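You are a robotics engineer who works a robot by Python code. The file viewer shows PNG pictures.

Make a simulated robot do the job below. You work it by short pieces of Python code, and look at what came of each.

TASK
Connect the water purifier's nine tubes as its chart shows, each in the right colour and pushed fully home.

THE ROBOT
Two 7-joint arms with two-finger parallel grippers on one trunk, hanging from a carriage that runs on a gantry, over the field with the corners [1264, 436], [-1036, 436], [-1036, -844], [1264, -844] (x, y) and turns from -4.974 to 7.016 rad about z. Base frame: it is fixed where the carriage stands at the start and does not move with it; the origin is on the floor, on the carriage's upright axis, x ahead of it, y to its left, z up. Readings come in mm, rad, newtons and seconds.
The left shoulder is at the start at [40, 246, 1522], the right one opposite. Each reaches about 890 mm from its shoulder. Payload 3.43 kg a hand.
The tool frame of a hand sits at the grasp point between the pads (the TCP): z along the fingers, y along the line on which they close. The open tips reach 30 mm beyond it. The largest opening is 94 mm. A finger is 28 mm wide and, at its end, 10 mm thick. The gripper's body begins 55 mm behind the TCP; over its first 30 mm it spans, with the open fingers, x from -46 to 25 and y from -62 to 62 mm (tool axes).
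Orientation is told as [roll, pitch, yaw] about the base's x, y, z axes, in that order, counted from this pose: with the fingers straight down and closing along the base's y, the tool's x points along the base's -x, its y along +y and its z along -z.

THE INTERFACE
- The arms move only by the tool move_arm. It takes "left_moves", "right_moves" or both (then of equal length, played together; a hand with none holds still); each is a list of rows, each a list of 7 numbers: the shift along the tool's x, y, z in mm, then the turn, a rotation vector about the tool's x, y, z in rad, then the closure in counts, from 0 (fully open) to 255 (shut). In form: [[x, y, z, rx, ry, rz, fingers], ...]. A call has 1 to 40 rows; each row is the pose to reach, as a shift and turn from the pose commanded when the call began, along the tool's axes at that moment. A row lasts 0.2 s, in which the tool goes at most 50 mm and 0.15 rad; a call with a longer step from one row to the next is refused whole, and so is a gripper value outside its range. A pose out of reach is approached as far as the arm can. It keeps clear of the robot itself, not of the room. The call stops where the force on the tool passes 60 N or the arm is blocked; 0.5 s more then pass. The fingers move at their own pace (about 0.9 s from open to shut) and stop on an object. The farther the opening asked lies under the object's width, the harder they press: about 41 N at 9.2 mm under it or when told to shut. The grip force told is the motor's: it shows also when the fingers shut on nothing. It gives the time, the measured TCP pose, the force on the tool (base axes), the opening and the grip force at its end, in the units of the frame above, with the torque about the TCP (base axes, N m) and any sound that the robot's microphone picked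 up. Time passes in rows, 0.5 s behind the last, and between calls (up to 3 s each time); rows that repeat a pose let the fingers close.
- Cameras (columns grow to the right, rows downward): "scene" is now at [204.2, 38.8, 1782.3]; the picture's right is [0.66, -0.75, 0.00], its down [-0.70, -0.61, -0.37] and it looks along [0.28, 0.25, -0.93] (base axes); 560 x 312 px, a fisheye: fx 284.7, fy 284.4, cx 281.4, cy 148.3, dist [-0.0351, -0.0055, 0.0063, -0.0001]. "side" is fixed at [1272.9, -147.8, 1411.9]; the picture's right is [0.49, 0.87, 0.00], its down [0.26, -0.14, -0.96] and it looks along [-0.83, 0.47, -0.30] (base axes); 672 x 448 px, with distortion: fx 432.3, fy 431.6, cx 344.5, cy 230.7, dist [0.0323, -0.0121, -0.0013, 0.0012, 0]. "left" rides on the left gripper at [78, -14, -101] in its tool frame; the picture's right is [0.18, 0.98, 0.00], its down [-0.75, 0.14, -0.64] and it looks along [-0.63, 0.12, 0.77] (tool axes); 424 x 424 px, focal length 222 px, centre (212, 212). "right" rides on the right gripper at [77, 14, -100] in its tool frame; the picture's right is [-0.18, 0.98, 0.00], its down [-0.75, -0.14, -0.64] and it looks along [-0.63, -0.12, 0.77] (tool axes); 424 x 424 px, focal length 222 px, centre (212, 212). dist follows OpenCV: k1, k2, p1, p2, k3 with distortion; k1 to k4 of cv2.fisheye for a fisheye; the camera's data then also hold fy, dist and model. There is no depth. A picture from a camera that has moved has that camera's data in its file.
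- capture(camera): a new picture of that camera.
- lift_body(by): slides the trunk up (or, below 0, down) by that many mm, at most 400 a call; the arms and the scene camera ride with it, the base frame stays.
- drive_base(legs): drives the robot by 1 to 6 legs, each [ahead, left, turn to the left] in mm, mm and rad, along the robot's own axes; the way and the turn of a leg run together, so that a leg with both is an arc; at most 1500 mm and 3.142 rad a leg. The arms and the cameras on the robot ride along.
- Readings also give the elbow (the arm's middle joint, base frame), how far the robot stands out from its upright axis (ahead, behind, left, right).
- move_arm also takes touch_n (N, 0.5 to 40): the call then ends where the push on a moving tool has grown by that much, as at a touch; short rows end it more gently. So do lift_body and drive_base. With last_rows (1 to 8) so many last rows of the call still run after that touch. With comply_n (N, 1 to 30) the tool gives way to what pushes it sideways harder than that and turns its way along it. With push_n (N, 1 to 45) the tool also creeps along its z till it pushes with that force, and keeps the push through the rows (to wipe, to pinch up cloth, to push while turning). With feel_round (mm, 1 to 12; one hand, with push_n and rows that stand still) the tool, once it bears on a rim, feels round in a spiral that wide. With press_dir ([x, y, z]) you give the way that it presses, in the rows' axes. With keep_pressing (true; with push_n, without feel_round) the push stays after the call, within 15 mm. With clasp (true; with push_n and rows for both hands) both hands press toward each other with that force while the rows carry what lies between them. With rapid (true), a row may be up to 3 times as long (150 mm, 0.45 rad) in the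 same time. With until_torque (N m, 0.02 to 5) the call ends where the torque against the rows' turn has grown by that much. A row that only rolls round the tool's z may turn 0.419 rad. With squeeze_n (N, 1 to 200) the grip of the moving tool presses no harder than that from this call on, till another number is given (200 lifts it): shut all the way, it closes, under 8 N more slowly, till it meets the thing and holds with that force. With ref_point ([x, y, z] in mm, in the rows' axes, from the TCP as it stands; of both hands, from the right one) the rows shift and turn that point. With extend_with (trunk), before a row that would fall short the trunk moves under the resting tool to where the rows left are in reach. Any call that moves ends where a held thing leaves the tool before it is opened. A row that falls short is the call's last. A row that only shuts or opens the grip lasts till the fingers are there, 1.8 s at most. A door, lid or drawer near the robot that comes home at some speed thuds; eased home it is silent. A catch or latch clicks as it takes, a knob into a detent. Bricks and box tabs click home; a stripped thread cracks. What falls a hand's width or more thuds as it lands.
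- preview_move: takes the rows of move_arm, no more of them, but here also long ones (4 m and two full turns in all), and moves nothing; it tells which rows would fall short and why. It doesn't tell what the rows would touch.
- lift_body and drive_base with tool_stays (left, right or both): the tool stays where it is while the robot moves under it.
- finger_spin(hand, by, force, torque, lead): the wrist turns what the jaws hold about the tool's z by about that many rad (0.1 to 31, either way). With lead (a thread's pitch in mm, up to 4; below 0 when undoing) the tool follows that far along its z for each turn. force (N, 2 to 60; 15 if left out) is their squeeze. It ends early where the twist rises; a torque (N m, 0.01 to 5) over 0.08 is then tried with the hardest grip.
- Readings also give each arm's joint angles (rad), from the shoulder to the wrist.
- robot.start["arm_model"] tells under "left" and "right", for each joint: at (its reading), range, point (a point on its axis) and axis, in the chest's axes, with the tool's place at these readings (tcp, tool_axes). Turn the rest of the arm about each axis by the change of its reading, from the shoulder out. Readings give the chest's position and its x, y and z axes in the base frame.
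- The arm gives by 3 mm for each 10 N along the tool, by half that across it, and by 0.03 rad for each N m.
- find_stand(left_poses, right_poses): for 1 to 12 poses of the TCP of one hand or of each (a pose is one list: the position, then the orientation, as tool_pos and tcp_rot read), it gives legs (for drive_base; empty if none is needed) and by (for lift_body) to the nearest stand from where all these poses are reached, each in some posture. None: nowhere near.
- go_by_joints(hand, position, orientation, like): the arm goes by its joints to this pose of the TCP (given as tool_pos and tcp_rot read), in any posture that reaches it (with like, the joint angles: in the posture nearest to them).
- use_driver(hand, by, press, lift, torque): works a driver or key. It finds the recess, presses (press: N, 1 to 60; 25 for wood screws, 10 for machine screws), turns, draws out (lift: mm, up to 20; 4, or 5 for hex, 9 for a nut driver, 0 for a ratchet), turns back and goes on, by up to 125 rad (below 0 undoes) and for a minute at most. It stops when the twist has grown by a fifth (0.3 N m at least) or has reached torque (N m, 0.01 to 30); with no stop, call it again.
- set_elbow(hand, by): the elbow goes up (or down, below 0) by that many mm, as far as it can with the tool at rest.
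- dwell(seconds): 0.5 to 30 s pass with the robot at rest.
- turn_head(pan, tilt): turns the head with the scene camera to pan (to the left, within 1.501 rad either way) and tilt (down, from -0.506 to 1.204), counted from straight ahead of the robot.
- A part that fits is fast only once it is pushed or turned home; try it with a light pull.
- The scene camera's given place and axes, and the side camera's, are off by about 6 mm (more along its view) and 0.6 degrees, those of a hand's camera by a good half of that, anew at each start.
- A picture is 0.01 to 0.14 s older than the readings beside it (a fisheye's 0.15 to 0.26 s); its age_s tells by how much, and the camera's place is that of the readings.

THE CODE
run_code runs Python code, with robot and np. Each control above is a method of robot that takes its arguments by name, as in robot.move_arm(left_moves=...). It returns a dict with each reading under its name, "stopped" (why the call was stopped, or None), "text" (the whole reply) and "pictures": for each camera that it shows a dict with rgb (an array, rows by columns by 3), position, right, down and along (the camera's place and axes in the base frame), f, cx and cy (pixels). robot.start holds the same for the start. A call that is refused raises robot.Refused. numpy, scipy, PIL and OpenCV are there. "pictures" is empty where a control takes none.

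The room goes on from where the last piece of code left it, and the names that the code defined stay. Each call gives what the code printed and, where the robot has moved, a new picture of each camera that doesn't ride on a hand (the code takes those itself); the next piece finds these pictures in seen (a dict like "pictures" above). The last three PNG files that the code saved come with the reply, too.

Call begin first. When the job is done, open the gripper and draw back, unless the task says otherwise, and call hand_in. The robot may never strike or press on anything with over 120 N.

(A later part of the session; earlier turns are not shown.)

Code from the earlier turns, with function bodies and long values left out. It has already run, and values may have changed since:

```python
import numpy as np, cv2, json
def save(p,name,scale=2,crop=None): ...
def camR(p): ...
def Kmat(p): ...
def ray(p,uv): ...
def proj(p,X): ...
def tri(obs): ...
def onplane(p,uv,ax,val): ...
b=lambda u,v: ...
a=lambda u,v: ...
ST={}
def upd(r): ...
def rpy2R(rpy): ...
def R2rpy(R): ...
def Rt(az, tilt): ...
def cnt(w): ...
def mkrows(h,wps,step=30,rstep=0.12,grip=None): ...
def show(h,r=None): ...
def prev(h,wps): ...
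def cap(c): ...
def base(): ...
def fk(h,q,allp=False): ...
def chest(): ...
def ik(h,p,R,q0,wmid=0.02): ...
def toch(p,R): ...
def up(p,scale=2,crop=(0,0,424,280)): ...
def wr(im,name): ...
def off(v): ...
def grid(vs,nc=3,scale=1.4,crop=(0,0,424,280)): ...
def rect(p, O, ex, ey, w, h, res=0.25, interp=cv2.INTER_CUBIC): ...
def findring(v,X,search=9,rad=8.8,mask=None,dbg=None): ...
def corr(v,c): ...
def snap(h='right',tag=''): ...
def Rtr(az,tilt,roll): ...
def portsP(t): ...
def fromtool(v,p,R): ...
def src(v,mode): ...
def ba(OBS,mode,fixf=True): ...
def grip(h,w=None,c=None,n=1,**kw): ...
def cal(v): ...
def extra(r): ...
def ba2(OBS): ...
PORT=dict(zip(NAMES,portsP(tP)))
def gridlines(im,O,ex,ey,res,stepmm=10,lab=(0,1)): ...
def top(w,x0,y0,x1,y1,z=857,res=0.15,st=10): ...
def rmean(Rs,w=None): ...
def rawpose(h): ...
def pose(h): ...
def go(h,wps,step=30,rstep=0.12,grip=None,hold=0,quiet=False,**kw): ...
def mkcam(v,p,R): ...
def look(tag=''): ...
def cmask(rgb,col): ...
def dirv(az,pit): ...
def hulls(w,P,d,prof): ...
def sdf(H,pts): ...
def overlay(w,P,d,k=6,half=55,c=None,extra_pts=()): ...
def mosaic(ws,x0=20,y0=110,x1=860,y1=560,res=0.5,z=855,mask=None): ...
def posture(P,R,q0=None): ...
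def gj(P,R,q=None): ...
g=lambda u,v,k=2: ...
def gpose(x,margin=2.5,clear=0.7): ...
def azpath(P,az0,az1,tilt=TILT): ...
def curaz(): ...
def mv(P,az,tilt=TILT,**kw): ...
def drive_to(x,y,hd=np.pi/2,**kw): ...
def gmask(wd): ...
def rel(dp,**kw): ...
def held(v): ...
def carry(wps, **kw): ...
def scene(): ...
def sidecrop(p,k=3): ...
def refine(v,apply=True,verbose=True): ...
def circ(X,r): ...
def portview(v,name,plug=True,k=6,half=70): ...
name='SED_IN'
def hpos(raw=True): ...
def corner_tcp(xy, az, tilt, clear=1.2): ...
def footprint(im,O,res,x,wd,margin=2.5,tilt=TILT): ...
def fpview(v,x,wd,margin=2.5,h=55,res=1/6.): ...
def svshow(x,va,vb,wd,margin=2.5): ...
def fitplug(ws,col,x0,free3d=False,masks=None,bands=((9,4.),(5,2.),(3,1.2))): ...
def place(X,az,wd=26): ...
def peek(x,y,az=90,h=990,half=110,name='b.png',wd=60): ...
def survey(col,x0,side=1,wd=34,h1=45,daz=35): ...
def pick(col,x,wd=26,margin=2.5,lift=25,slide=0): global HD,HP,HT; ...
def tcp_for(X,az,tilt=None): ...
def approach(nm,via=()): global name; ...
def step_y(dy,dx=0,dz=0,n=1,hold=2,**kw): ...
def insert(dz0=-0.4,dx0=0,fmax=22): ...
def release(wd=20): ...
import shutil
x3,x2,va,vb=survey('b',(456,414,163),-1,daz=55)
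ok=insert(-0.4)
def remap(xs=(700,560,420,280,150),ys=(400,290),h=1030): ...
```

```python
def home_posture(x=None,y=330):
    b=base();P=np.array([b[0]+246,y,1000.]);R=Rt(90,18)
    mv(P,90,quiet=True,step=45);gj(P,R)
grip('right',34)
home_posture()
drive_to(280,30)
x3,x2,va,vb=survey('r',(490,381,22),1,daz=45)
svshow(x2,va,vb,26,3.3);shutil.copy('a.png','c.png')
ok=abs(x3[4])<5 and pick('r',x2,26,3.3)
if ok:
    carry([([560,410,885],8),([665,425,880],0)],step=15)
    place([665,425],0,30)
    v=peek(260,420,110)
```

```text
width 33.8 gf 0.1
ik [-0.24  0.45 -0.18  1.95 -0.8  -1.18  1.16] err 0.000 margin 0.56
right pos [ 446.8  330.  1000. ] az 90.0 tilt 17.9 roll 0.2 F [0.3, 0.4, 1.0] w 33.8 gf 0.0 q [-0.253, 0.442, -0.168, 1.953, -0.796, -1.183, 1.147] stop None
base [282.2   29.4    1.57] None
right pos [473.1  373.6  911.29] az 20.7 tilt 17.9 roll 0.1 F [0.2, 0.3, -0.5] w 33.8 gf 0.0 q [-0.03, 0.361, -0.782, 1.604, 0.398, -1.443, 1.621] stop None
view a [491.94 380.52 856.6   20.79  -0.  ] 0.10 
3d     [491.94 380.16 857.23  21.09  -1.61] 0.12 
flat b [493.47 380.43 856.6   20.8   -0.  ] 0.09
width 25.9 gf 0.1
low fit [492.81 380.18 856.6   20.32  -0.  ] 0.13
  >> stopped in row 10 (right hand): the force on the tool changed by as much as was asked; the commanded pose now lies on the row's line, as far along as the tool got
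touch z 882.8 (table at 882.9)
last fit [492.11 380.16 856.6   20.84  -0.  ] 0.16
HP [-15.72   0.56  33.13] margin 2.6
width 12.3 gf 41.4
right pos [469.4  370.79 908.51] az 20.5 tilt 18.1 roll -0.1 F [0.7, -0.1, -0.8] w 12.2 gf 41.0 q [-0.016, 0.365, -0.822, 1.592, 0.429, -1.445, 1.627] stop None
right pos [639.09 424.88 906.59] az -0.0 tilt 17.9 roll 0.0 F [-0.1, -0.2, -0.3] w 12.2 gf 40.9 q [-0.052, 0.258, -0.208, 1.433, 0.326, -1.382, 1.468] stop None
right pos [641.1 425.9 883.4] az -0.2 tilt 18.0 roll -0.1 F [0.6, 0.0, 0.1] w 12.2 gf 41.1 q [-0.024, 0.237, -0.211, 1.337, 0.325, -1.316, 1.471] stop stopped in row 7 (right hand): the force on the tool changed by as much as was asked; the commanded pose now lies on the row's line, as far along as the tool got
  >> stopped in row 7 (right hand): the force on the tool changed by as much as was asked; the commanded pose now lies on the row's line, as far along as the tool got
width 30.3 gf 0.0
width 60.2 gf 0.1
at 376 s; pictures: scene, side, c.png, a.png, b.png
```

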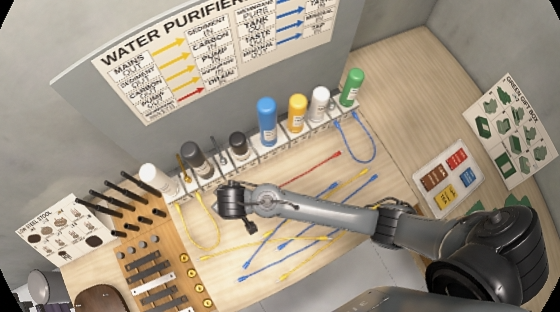

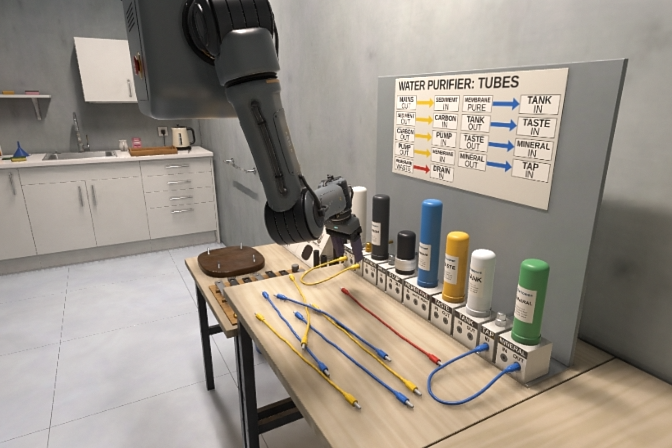

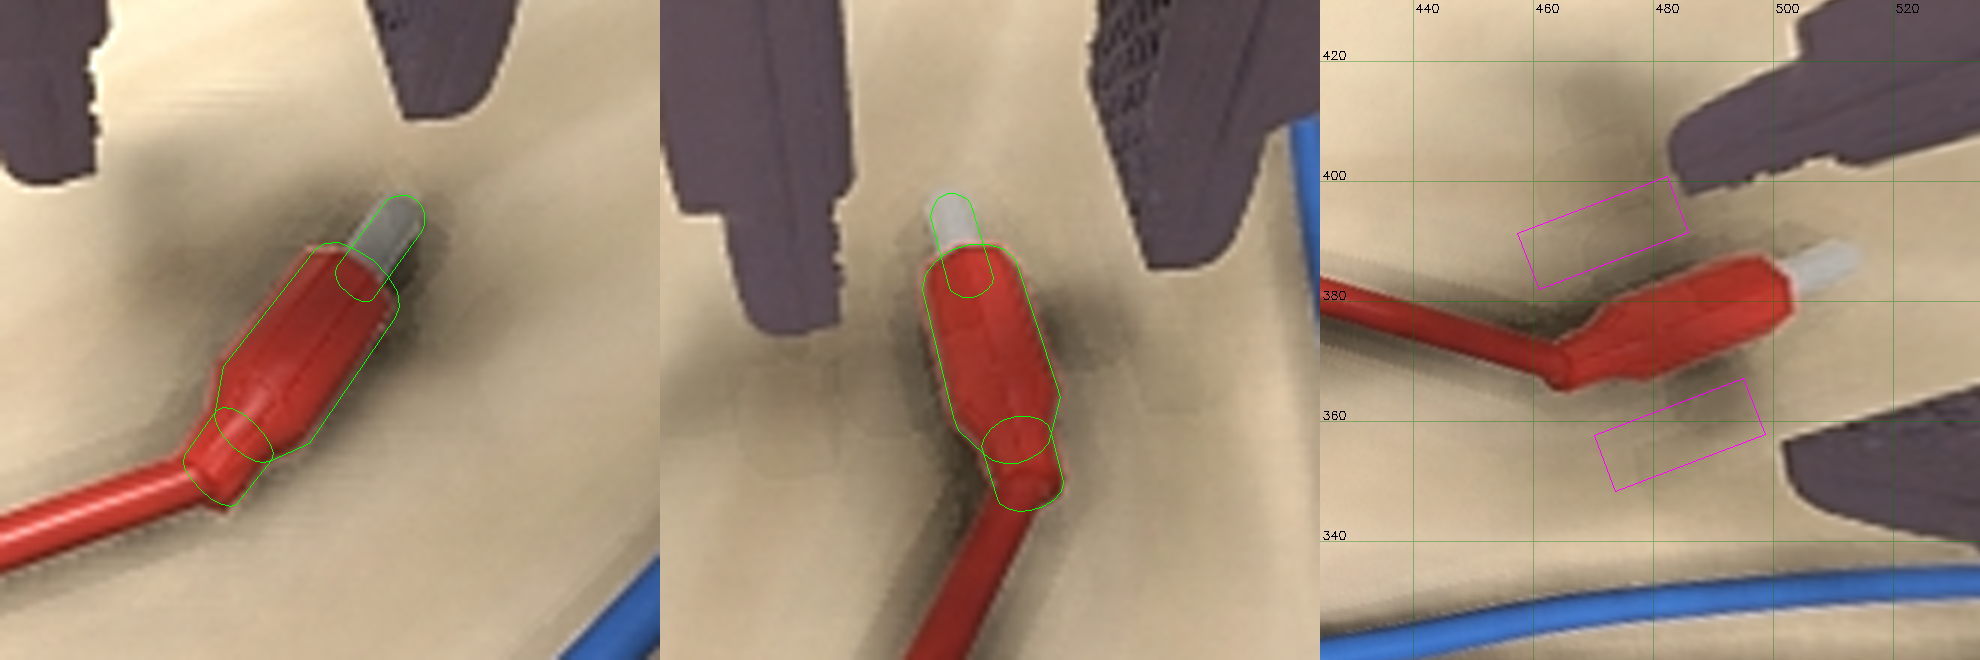

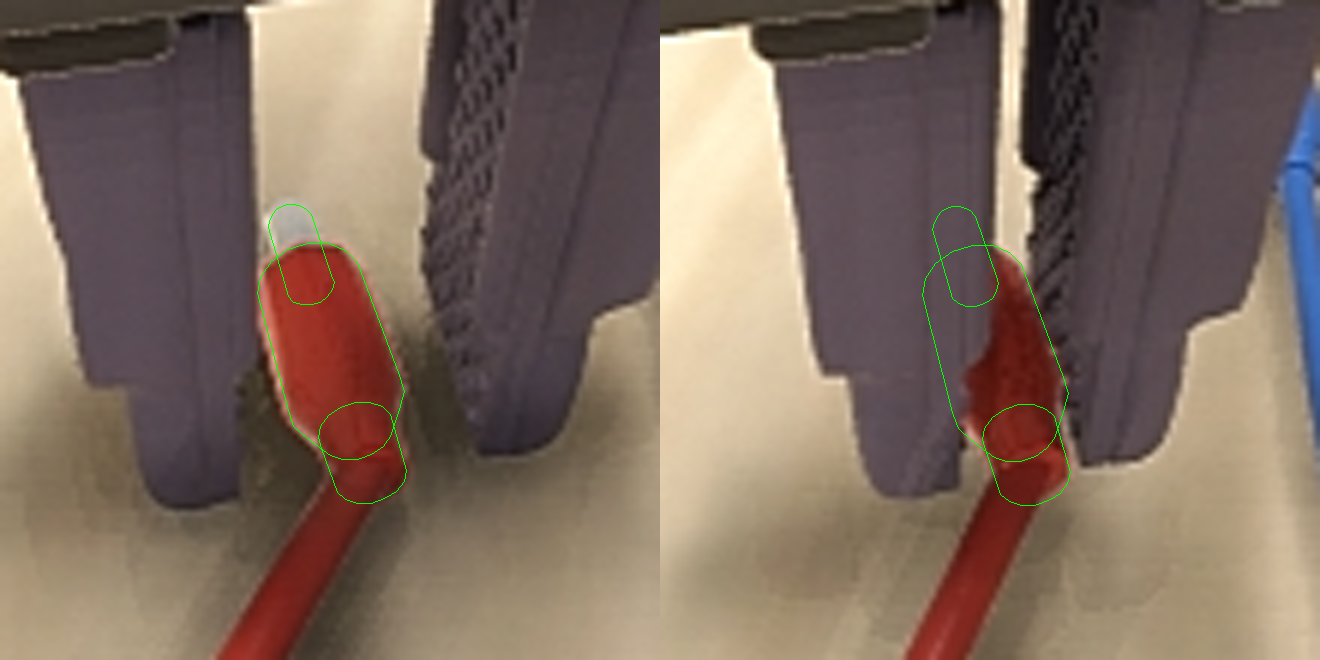

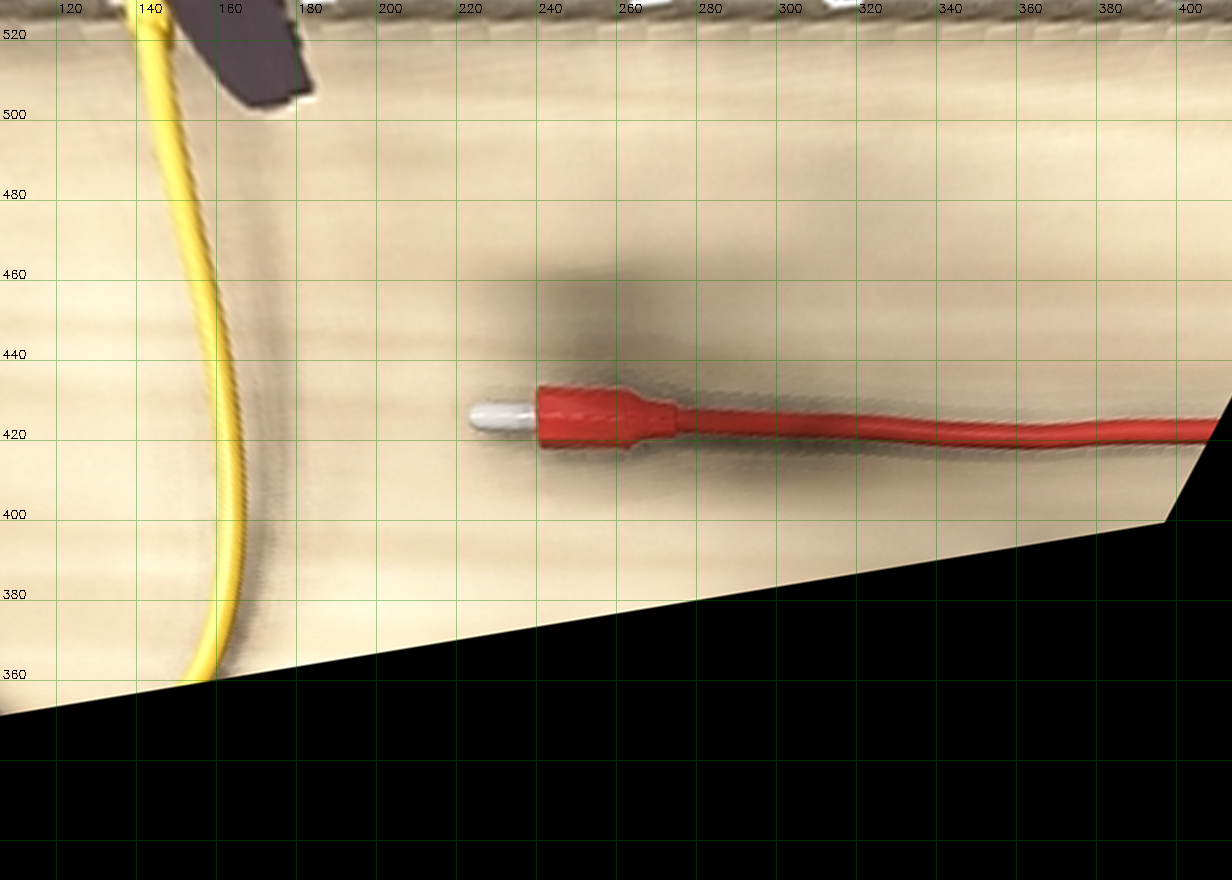

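```python
mv([400,400,980],90,quiet=True)
drive_to(130,40)
def grab(col,x0,side,wd=26,daz=45,margin=3.3,**kw):
    global x3,x2,va,vb
    x3,x2,va,vb=survey(col,x0,side,daz=daz)
    svshow(x2,va,vb,wd,margin);shutil.copy('a.png','c.png')
    if abs(x3[4]+1)>4 or abs(x3[2]-857.3)>2.2: print('!! plug not flat');return False
    return pick(col,x2,wd,margin,**kw)
ok=grab('r',(240,426,178),-1)
if ok: v=approach('DRAIN',[([235,450,900],150),([275,475,900],105)])
```

```text
base [123.7   42.5    1.56] None
width 34.2 gf 0.0
right pos [261.14 424.4  912.01] az 178.6 tilt 17.9 roll 0.0 F [0.3, 1.0, 0.5] w 34.2 gf 0.1 q [0.251, 0.435, -0.66, 1.368, -1.07, -0.705, 0.082] stop None
view a [241.22 424.64 856.6  178.71   0.  ] 0.11 
3d     [241.09 424.89 855.77 177.69  -2.97] 0.10 
flat b [241.41 424.6  856.6  178.6   -0.  ] 0.12
width 26.2 gf 0.1
low fit [240.37 425.24 856.6  178.62  -0.  ] 0.12
  >> stopped in row 10 (right hand): the force on the tool changed by as much as was asked; the commanded pose now lies on the row's line, as far along as the tool got
touch z 882.4 (table at 882.9)
last fit [240.53 424.49 856.6  179.1   -0.  ] 0.14
HP [-17.16   0.29  33.54] margin 4.0
width 12.0 gf 41.2
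right pos [267.53 423.72 908.18] az 178.5 tilt 17.8 roll 0.0 F [-0.3, 0.0, 0.7] w 12.0 gf 41.5 q [0.248, 0.447, -0.661, 1.358, -1.059, -0.689, 0.068] stop None
right pos [292.19 477.16 912.92] az 90.2 tilt 18.0 roll 0.2 F [0.8, 0.7, -0.3] w 11.9 gf 40.9 q [0.024, 0.304, -0.517, 1.499, -0.25, -1.077, 0.796] stop None
rings [('CAR_IN', [0.7, -0.0]), ('CAR_OUT', [0.7, 0.0]), ('PUMP_OUT', [0.6, 0.2]), ('MEM_IN', [0.7, 0.2])] shift [-0.67 -0.01 -0.09]
plug-port [ -1.41 -23.46  -0.29] [-0.  1. -0.]
at 395 s; pictures: scene, side, c.png, a.png, b.png
```

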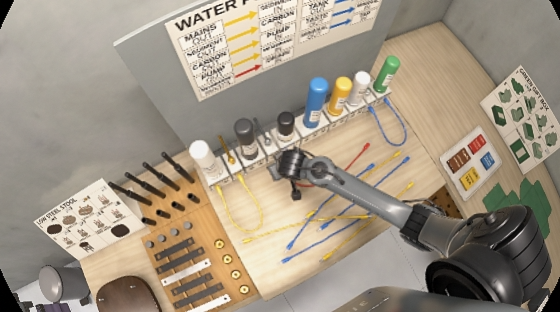

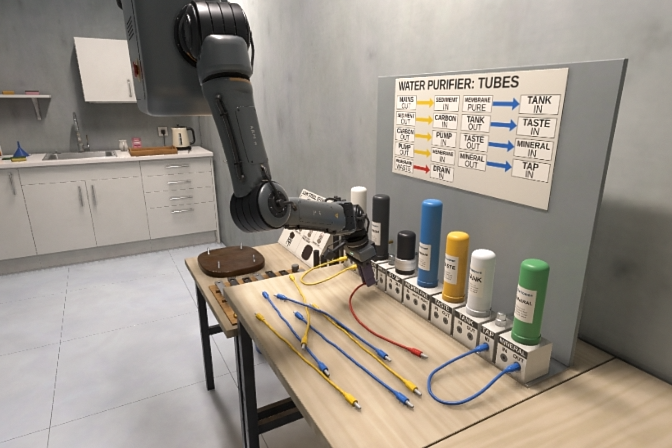

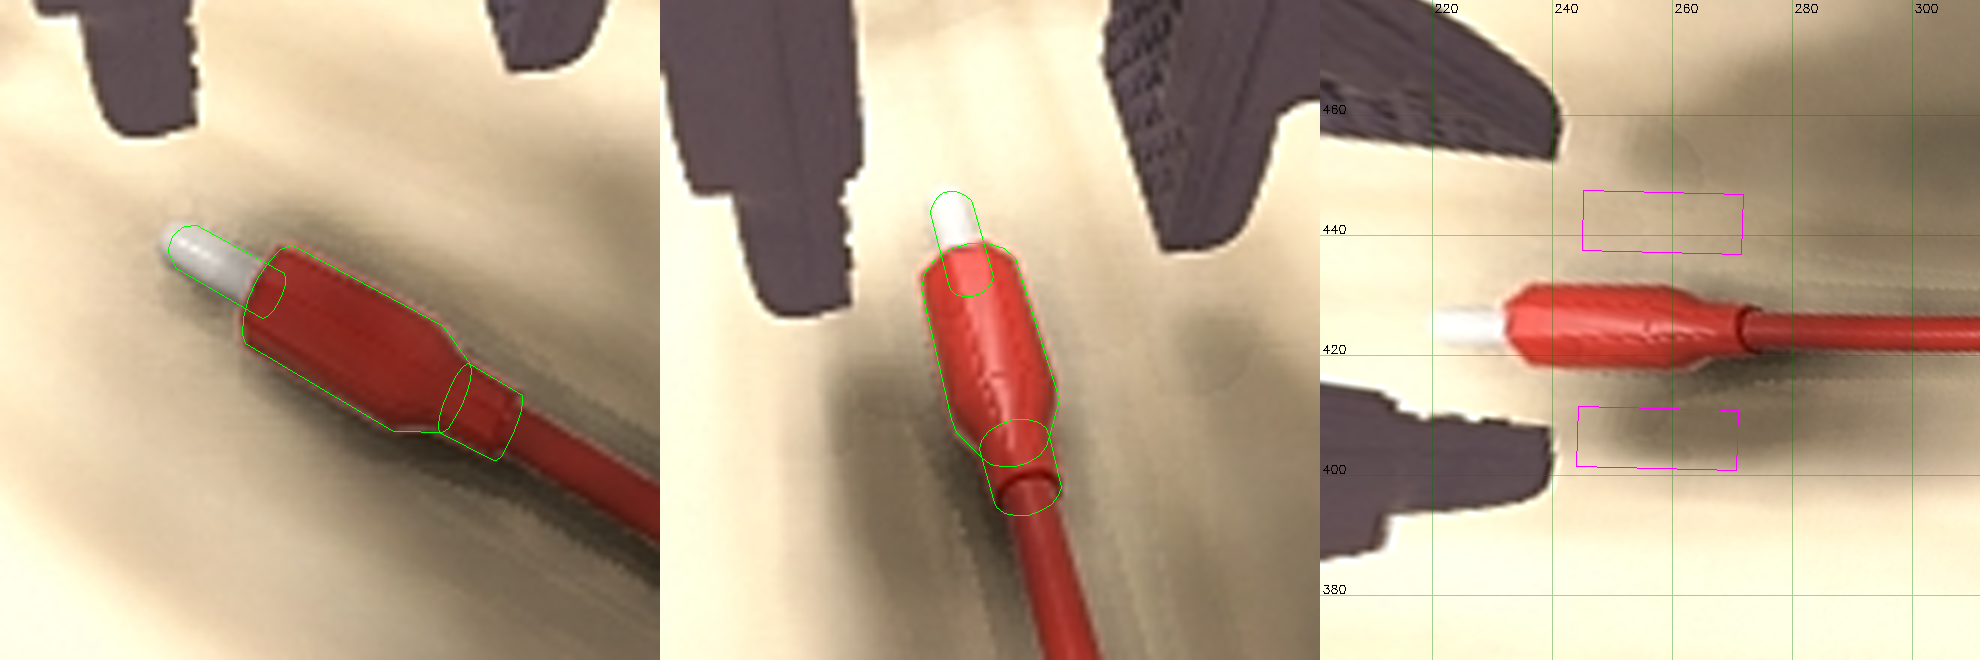

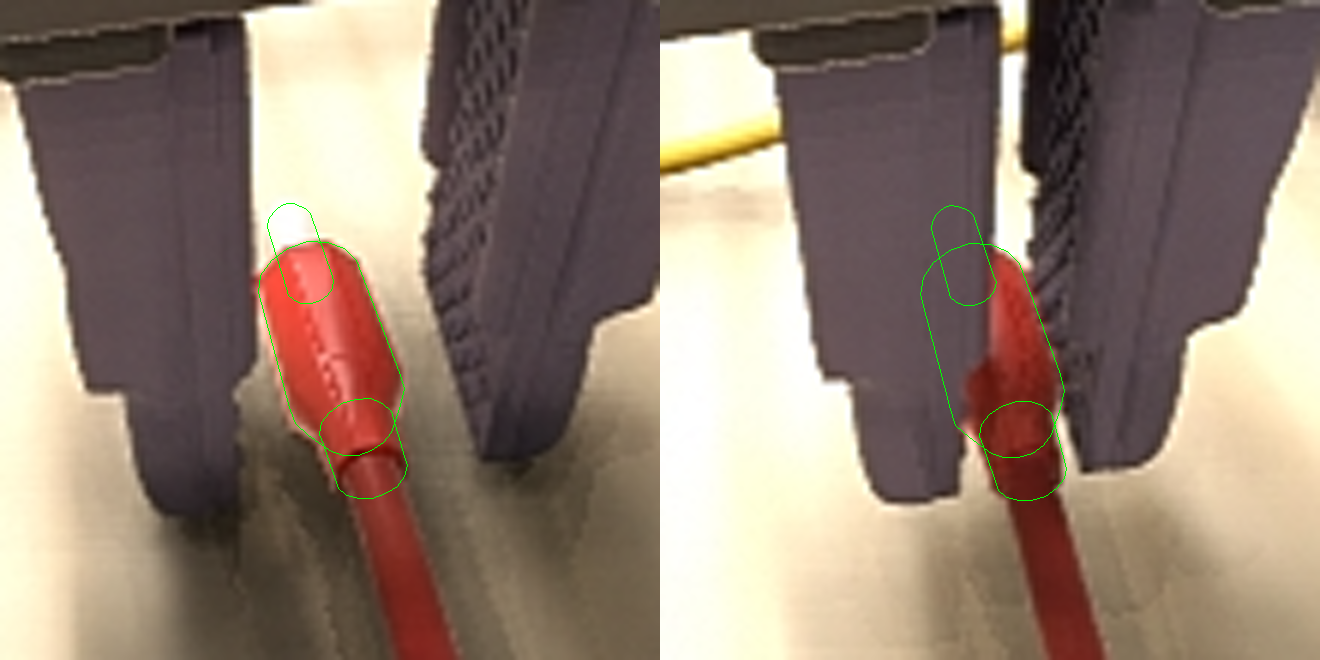

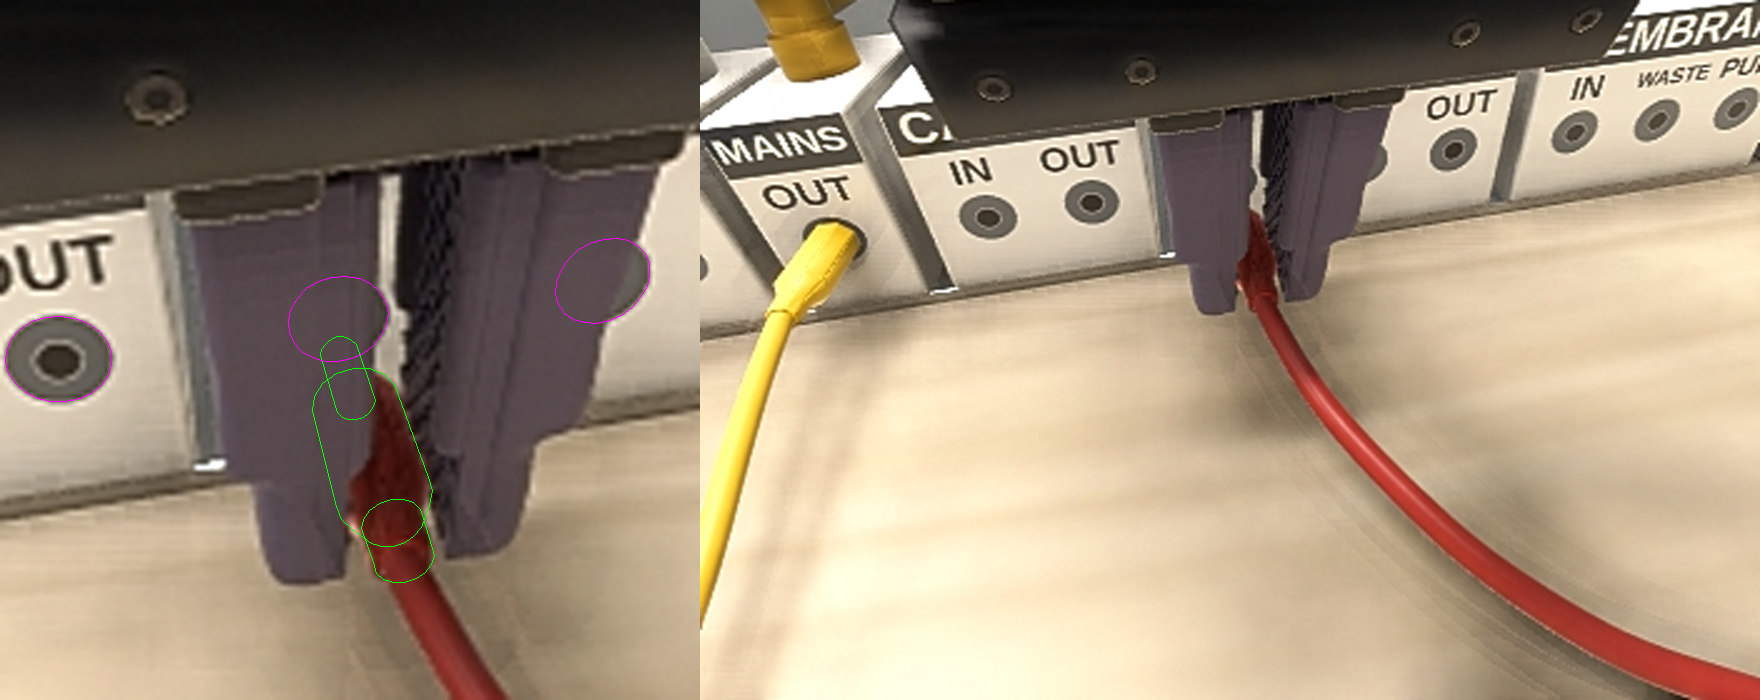

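```python
ok=insert(-0.3)
if ok:
    release()
    mv([400,420,980],90,quiet=True)
    drive_to(280,40)
    v=peek(620,400,70)
```

```text
rel [  0.3 -18.2  -0.6] F [-0.3, 0.6, -0.2] Tx 0.0 w 11.9
  rel [  1.1 -14.5   0.6] F [0.1, 0.1, -0.2] Tx 0.03 w 11.9
  rel [  1.4 -13.2  -1.3] F [-0.3, -0.1, -1.0] Tx -0.05 w 11.9
  rel [  1.1 -11.8   0.2] F [-1.0, -1.3, -2.0] Tx -0.08 w 11.9
  rel [-0.5 -9.9  0.1] F [-1.2, -4.7, -0.2] Tx -0.12 w 11.9
  rel [ 0.8 -6.3 -0.4] F [-0.4, -2.8, -2.5] Tx -0.14 w 11.9
  rel [ 0.6 -5.3 -1.2] F [-1.5, -4.7, -0.7] Tx -0.09 w 11.9
  rel [ 0.  -3.7 -0.4] F [-0.1, -7.4, 1.9] Tx -0.11 w 11.9
  rel [ 1.1 -3.4 -0.6] F [0.2, -11.6, 5.7] Tx -0.06 w 11.9
  rel [-0.2 -1.6  0.5] F [-1.4, -9.4, 3.7] Tx -0.09 w 11.9 heard: snap
  rel [-0.3  1.1 -0.2] F [0.1, -9.8, 5.2] Tx -0.09 w 11.9
  rel [-0.1  1.2 -0.2] F [-0.7, -13.9, 4.2] Tx -0.14 w 11.9
  rel [-0.2  1.2 -0.2] F [0.1, -17.3, 7.7] Tx -0.12 w 11.9
  rel [-0.3  1.1 -0.2] F [-0.2, -4.8, 1.4] Tx -0.09 w 11.9
  rel [-0.2  1.2 -0.2] F [-1.5, 1.5, -0.9] Tx -0.02 w 11.9
  rel [-0.2  1.2 -0.2] F [-0.9, 0.7, -2.7] Tx -0.04 w 11.9
  rel [-0.2  1.1 -0.3] F [-1.0, 0.2, -0.8] Tx 0.02 w 11.9
  rel [-0.3  1.1 -0.3] F [0.7, 5.4, -3.0] Tx 0.03 w 11.9
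  rel [-0.1  1.1 -0.4] F [0.4, -0.8, 0.6] Tx 0.03 w 11.9
SNAP; depth 1.2; pull 5.4 N moved 0.0
width 20.1 gf 0.0
base [278.3   38.1    1.56] None
width 60.3 gf 0.0
at 419 s; pictures: scene, side, b.png
```

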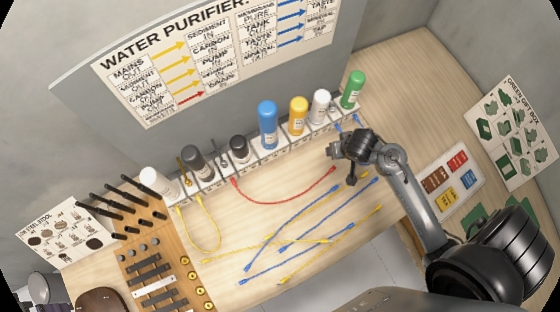

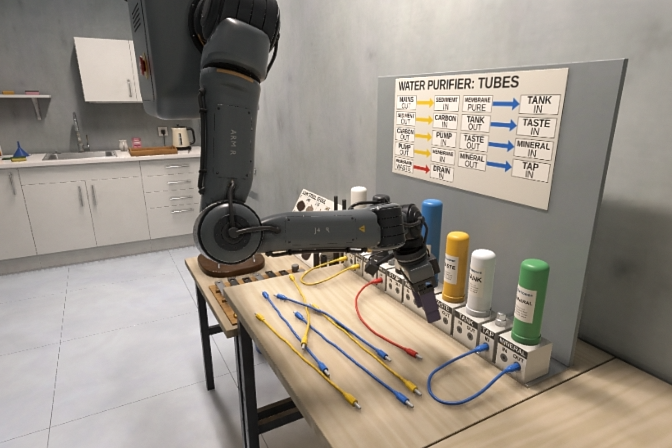

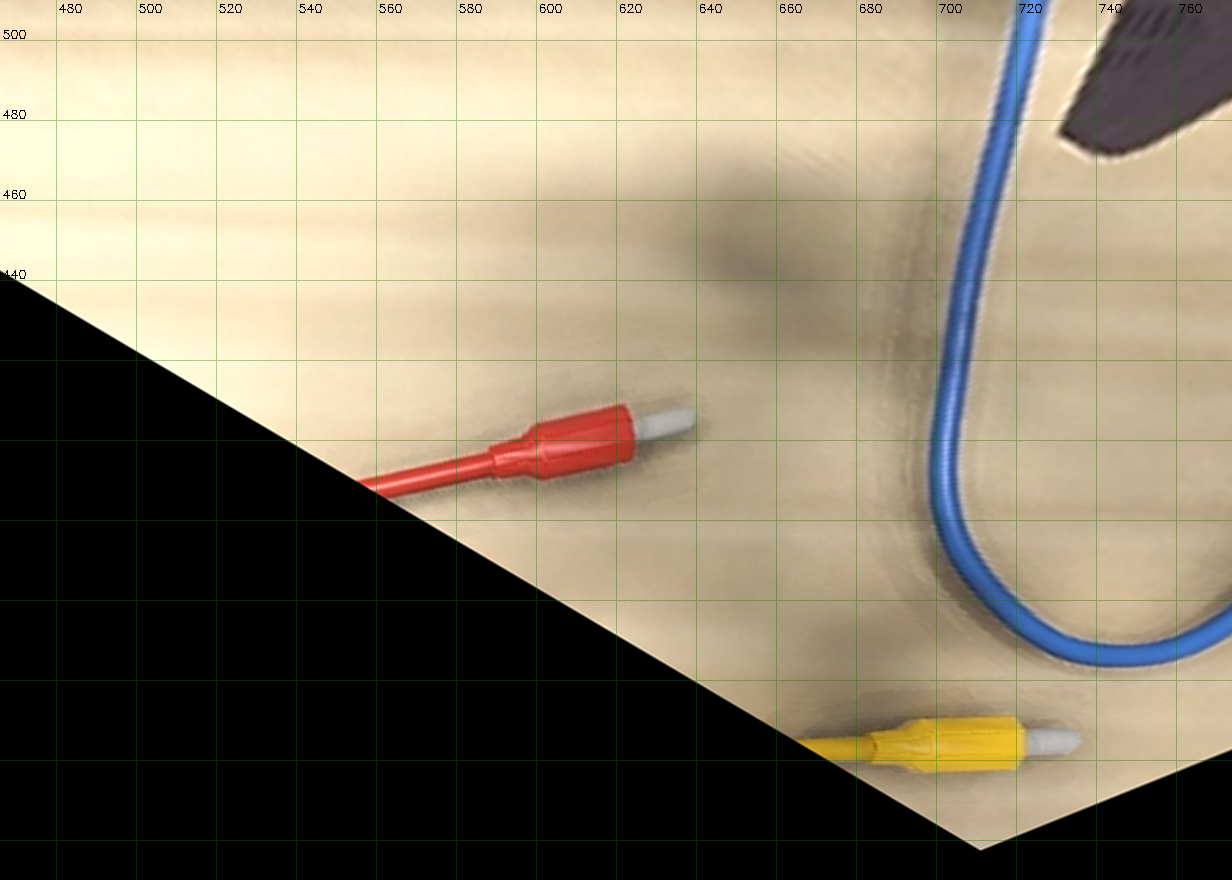

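```python
ok=grab('r',(622,401,12),1)
if ok: v=approach('MEM_WASTE',[([590,435,900],30),([510,470,900],70)])
```

```text
width 34.0 gf 0.0
right pos [602.18 396.82 911.49] az 12.9 tilt 18.0 roll 0.1 F [-0.3, 1.0, 0.8] w 34.0 gf 0.1 q [-0.176, 0.312, -0.337, 1.602, 0.389, -1.36, 1.353] stop None
view a [621.74 401.38 856.6   12.88  -0.  ] 0.09 
3d     [620.89 400.61 857.27  12.99  -2.6 ] 0.12 
flat b [621.63 400.19 856.6   12.05  -0.  ] 0.10
width 26.1 gf 0.0
low fit [621.9  400.18 856.6   12.04  -0.  ] 0.13
  >> stopped in row 10 (right hand): the force on the tool changed by as much as was asked; the commanded pose now lies on the row's line, as far along as the tool got
touch z 883.1 (table at 882.9)
last fit [621.78 401.   856.6   12.31  -0.  ] 0.13
HP [-16.15  -1.39  33.37] margin 3.2
width 12.2 gf 40.9
right pos [596.37 395.69 908.  ] az 11.9 tilt 18.2 roll -0.1 F [1.2, -0.6, -1.0] w 12.2 gf 41.0 q [-0.166, 0.321, -0.367, 1.587, 0.389, -1.365, 1.395] stop None
right pos [457.16 477.21 913.41] az 90.0 tilt 18.0 roll 0.1 F [1.1, 0.3, -0.1] w 12.1 gf 41.0 q [0.017, 0.307, -0.485, 1.503, -0.272, -1.075, 0.792] stop None
rings [('PUMP_IN', [-0.1, -0.2]), ('PUMP_OUT', [-0.1, -0.1]), ('TASTE_IN', [-0.3, 0.4]), ('TASTE_OUT', [-0.3, 0.5])] shift [ 0.11 -0.13 -0.04]
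plug-port [  1.09 -23.86   0.69] [-0.  1. -0.]
at 433 s; pictures: scene, side, c.png, a.png, b.png
```

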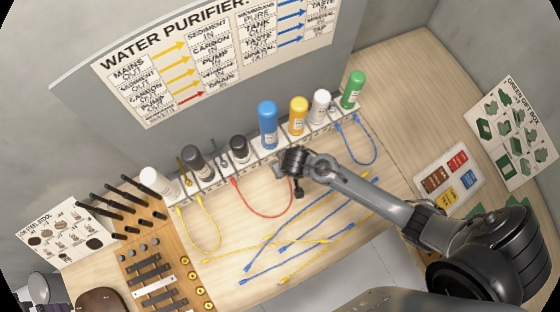

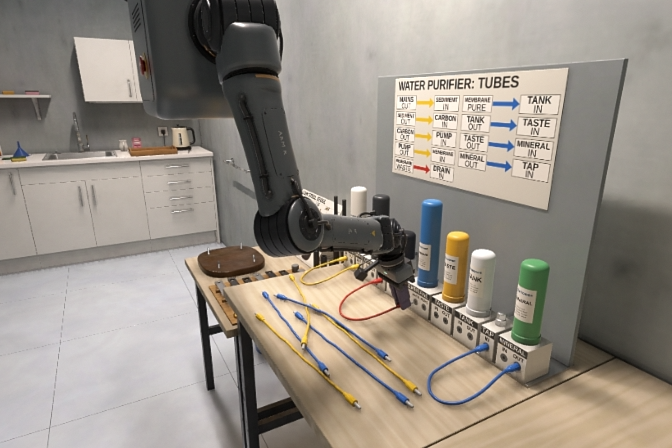

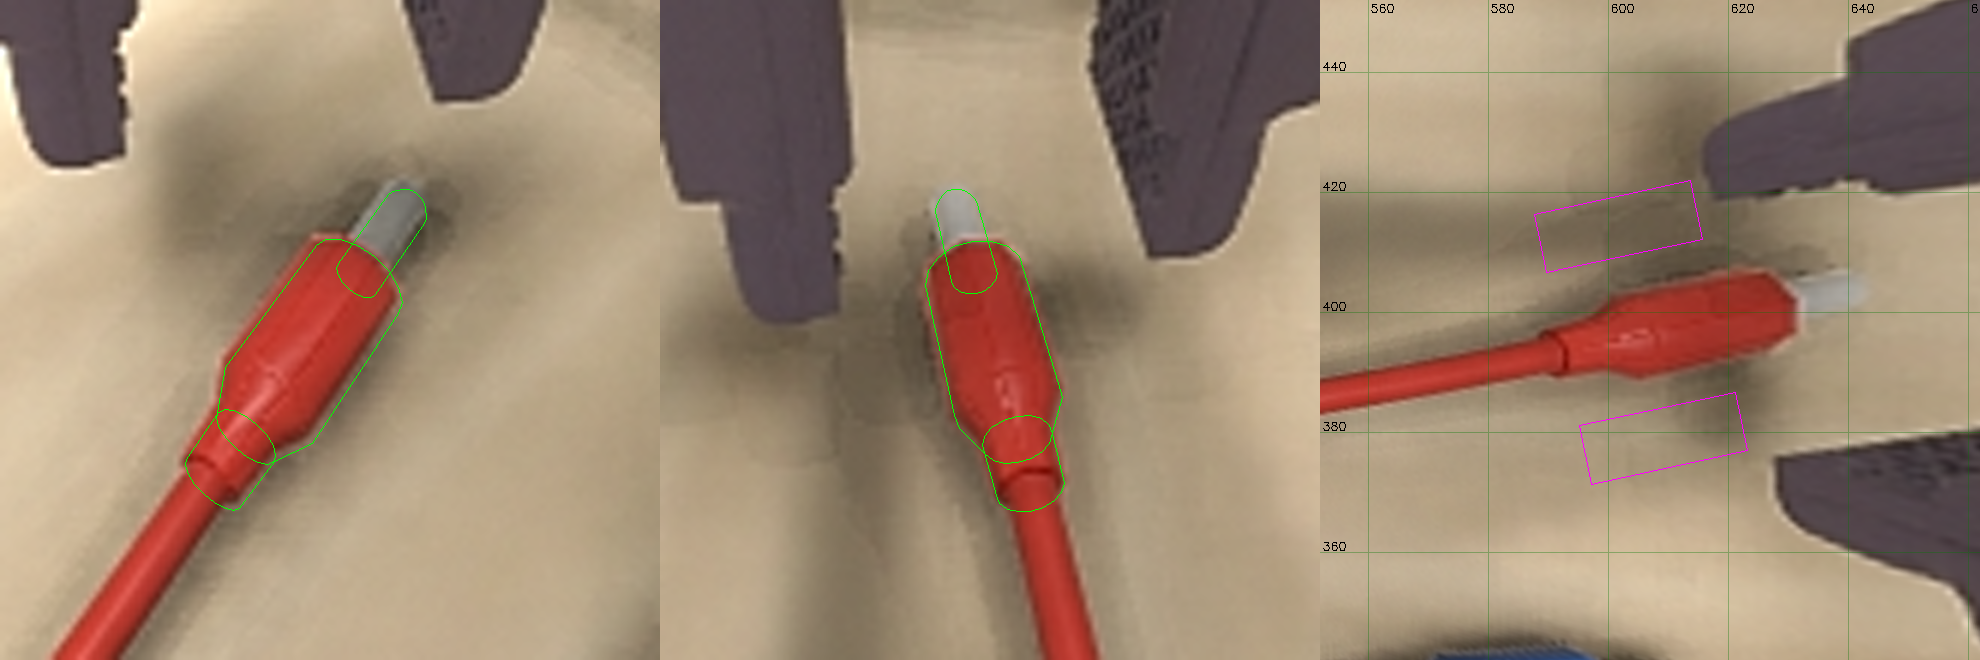

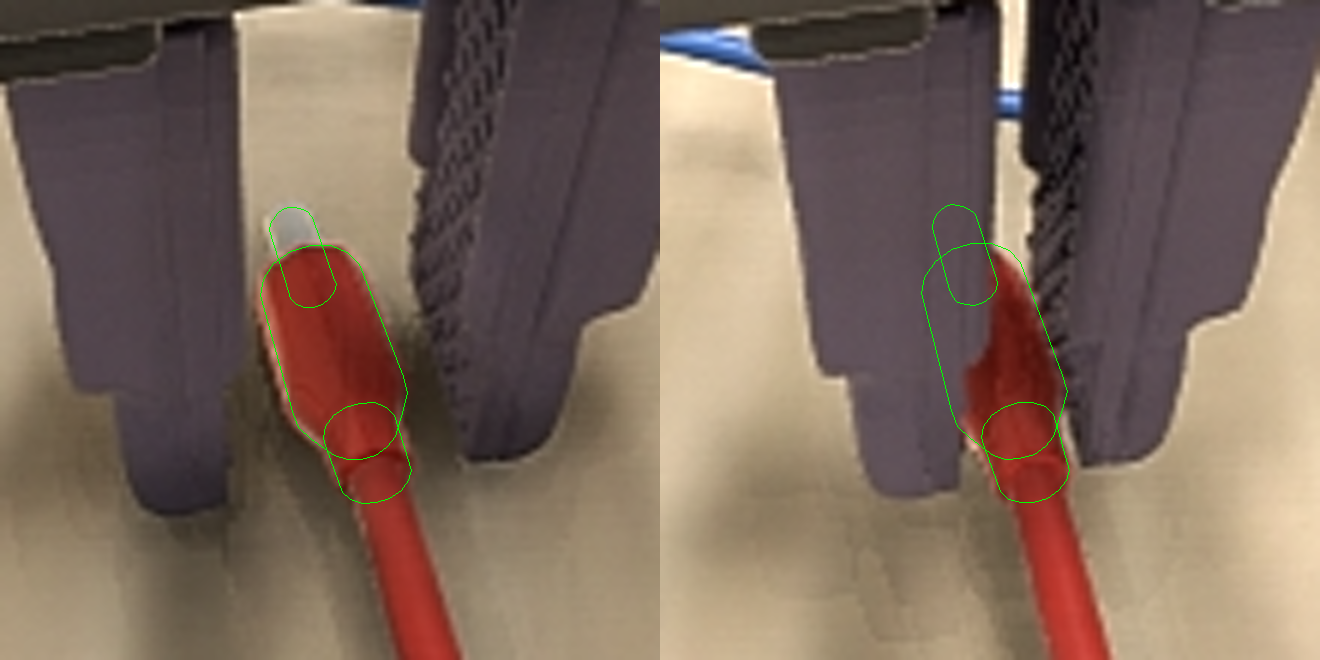

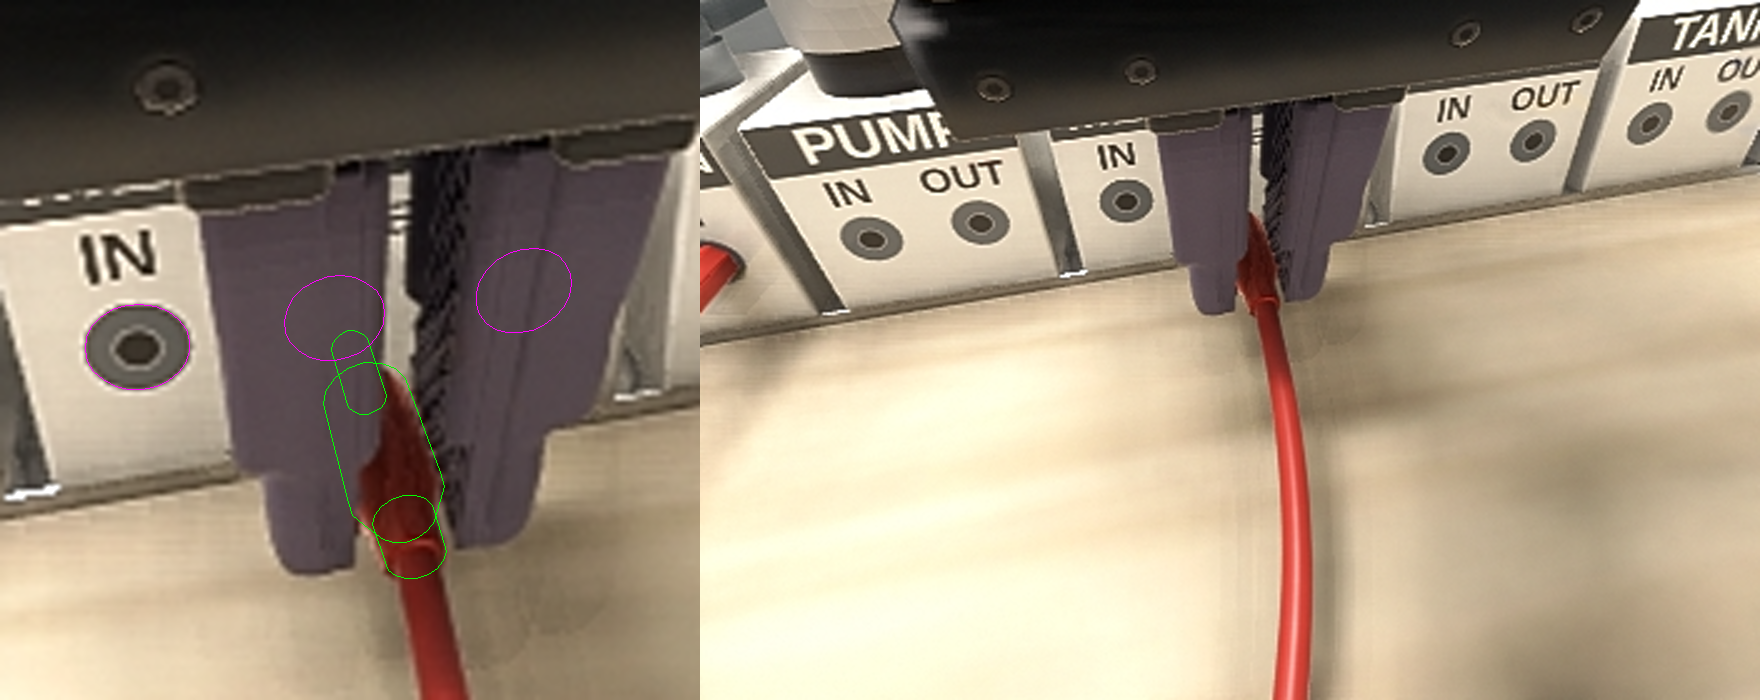

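```python
ok=insert(-0.3)
def sweep(p0,p1,az=90,tilt=18):
    if pose('right')[0][2]<915: rel([0,0,25],quiet=True)
    grip('right',2)
    P,R=corner_tcp(p0,az,tilt,1.0)
    mv(P+[0,0,55],az,tilt,quiet=True);go('right',(P+[0,0,25],R),quiet=True);look()
    go('right',(P,R),step=5,touch_n=3,quiet=True)
    d=np.r_[np.array(p1,float)-p0,0]
    if ST['stopped'] is None or pose('right')[0][2]<P[2]+1: rel(d,step=5,touch_n=5)
    else: print('!! sweep landed on something');d*=0
    rel(-d/max(1,np.linalg.norm(d))*4+[0,0,40],step=15,quiet=True)
if ok:
    release()
    mv([600,380,960],90,quiet=True)
    drive_to(330,-20)
    sweep((637,338),(637,306))
    v=peek(590,350,80)
```

```text
rel [  0.4 -17.3   0.3] F [0.2, 0.5, -0.8] Tx 0.03 w 12.1
  rel [ -0.5 -13.5   0.1] F [0.0, 0.3, -0.1] Tx 0.0 w 12.1
  rel [  0.9 -12.   -0.6] F [1.5, -2.3, 0.8] Tx 0.0 w 12.1
  rel [ 0.5 -9.5  0.9] F [1.7, -2.5, 1.8] Tx 0.01 w 12.1
  rel [ 0.9 -7.2  0.6] F [2.0, -3.1, 2.1] Tx -0.01 w 12.1
  rel [ 0.8 -6.4 -1.2] F [0.3, -3.6, 1.4] Tx -0.03 w 12.1
  rel [ 1.4 -4.9 -0. ] F [1.7, -7.4, 3.1] Tx -0.08 w 12.1
  rel [ 2.2 -4.4 -0.8] F [2.1, -8.6, 3.7] Tx -0.06 w 12.1
  rel [ 1.2 -2.5 -1.6] F [1.6, -11.7, 5.4] Tx -0.07 w 12.1
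  rel [0.7 1.3 0.1] F [1.7, -9.4, 4.2] Tx -0.11 w 12.1 heard: snap
  rel [0.6 1.3 0.2] F [1.3, -11.6, 5.8] Tx -0.1 w 12.1
  rel [ 0.6  1.3 -0. ] F [-0.6, -14.9, 6.6] Tx -0.16 w 12.1
  rel [0.6 1.3 0. ] F [1.1, -3.4, 1.1] Tx -0.06 w 12.1
  rel [ 0.6  1.3 -0. ] F [-0.2, -0.4, -0.4] Tx -0.05 w 12.1
  rel [ 0.7  1.3 -0.1] F [0.0, 6.8, -3.5] Tx 0.02 w 12.1
  rel [ 0.6  1.3 -0. ] F [0.3, 0.1, 0.6] Tx 0.01 w 12.1
SNAP; depth 1.3; pull 6.8 N moved 0.0
width 20.4 gf 0.0
base [325.9  -16.4    1.57] None
width 2.4 gf 0.1
right pos [636.08 309.29 884.49] az 89.9 tilt 17.9 roll 0.0 F [-0.5, -0.6, -0.4] w 2.4 gf 0.0 q [-0.356, 0.433, -0.176, 1.651, -0.344, -0.869, 0.679] stop None
width 60.1 gf 0.1
at 462 s; pictures: scene, side, b.png
```

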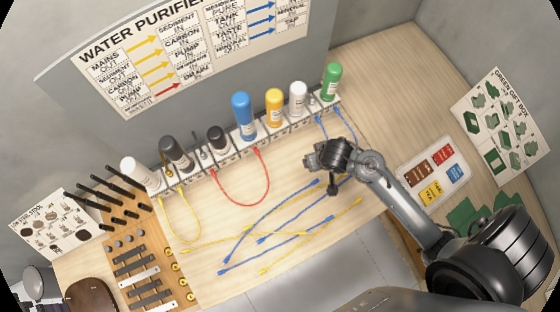

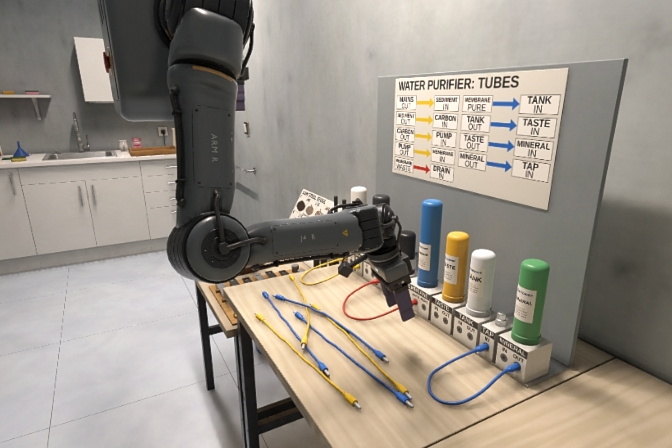

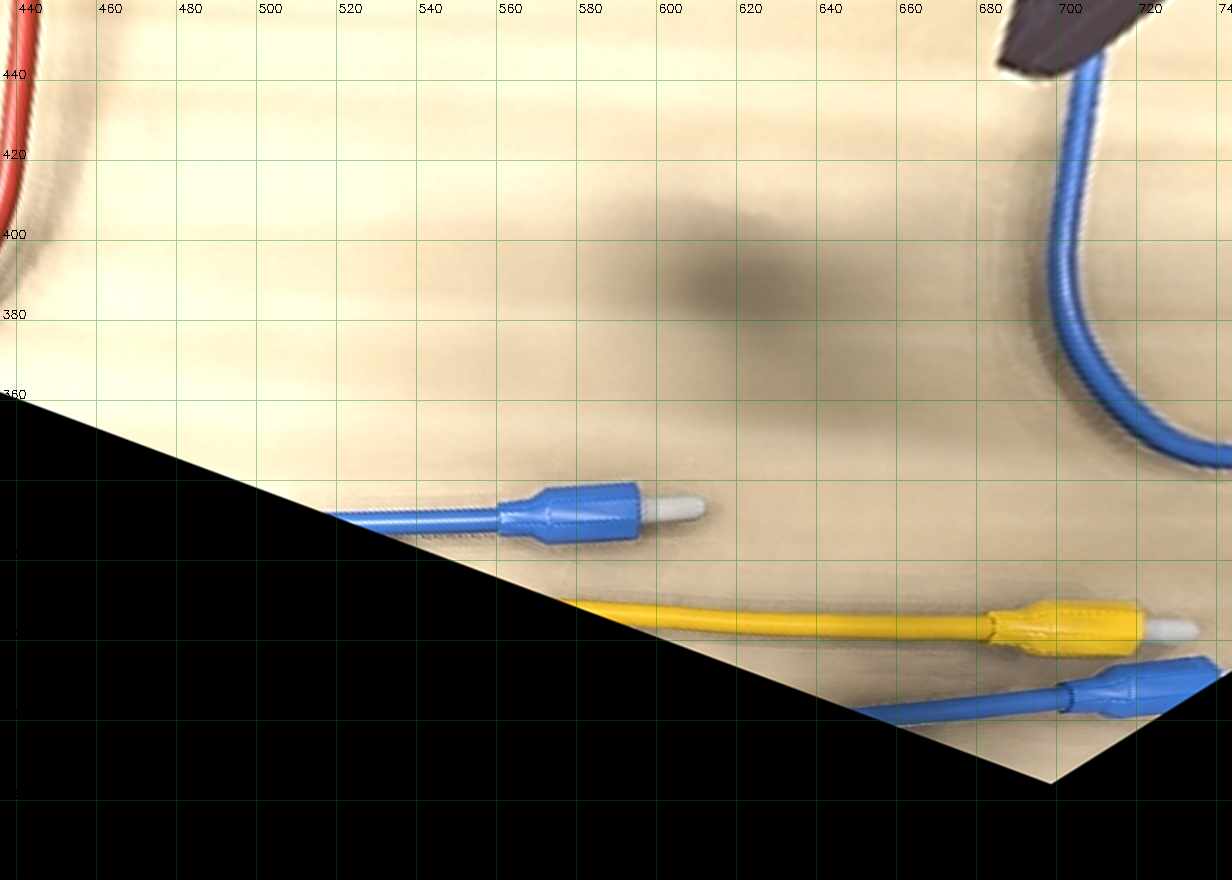

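```python
def approach(nm,via=()):
    global name;name=nm
    if via: carry(list(via)+[(PORT[name]+[0,-40,28],90)],step=18,quiet=True)
    else: carry([(PORT[name]+[0,-40,28],90)],step=18,quiet=True)
    carry([(PORT[name]+[0,-30,8],90),(PORT[name]+[0,-23,0],90)],step=10,hold=1)
    v,n=refine(look());print('plug-port',held(v)[0]-PORT[name],held(v)[1])
    wr(np.hstack([portview(v,name,k=5),up(v,2.5)]),'b.png');return v
ok=grab('b',(595,332,2),1,wd=19)
if ok:
    carry([([640,370,940],15),([720,410,950],15)],step=18)
    drive_to(450,30,tool_stays='right')
    carry([([905,430,940],10)],step=18)
    wr(sidecrop(cap('side')),'b.png')
```

```text
width 33.6 gf 0.1
right pos [575.38 330.58 910.77] az 3.6 tilt 18.0 roll 0.1 F [-0.4, 0.3, 0.5] w 33.6 gf 0.1 q [-0.07, 0.311, -0.606, 1.562, 0.55, -1.475, 1.585] stop None
view a [595.61 331.43 856.6    3.6   -0.  ] 0.09 
3d     [594.39 330.6  857.94   3.4   -1.67] 0.11 
flat b [595.78 330.12 856.6    2.67  -0.  ] 0.09
width 18.5 gf 0.2
low fit [596.02 330.69 856.6    4.07  -0.  ] 0.10
  >> stopped in row 9 (right hand): the force on the tool changed by as much as was asked; the commanded pose now lies on the row's line, as far along as the tool got
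touch z 885.0 (table at 882.9)
!! not at table
at 470 s; pictures: scene, side, c.png, a.png
```

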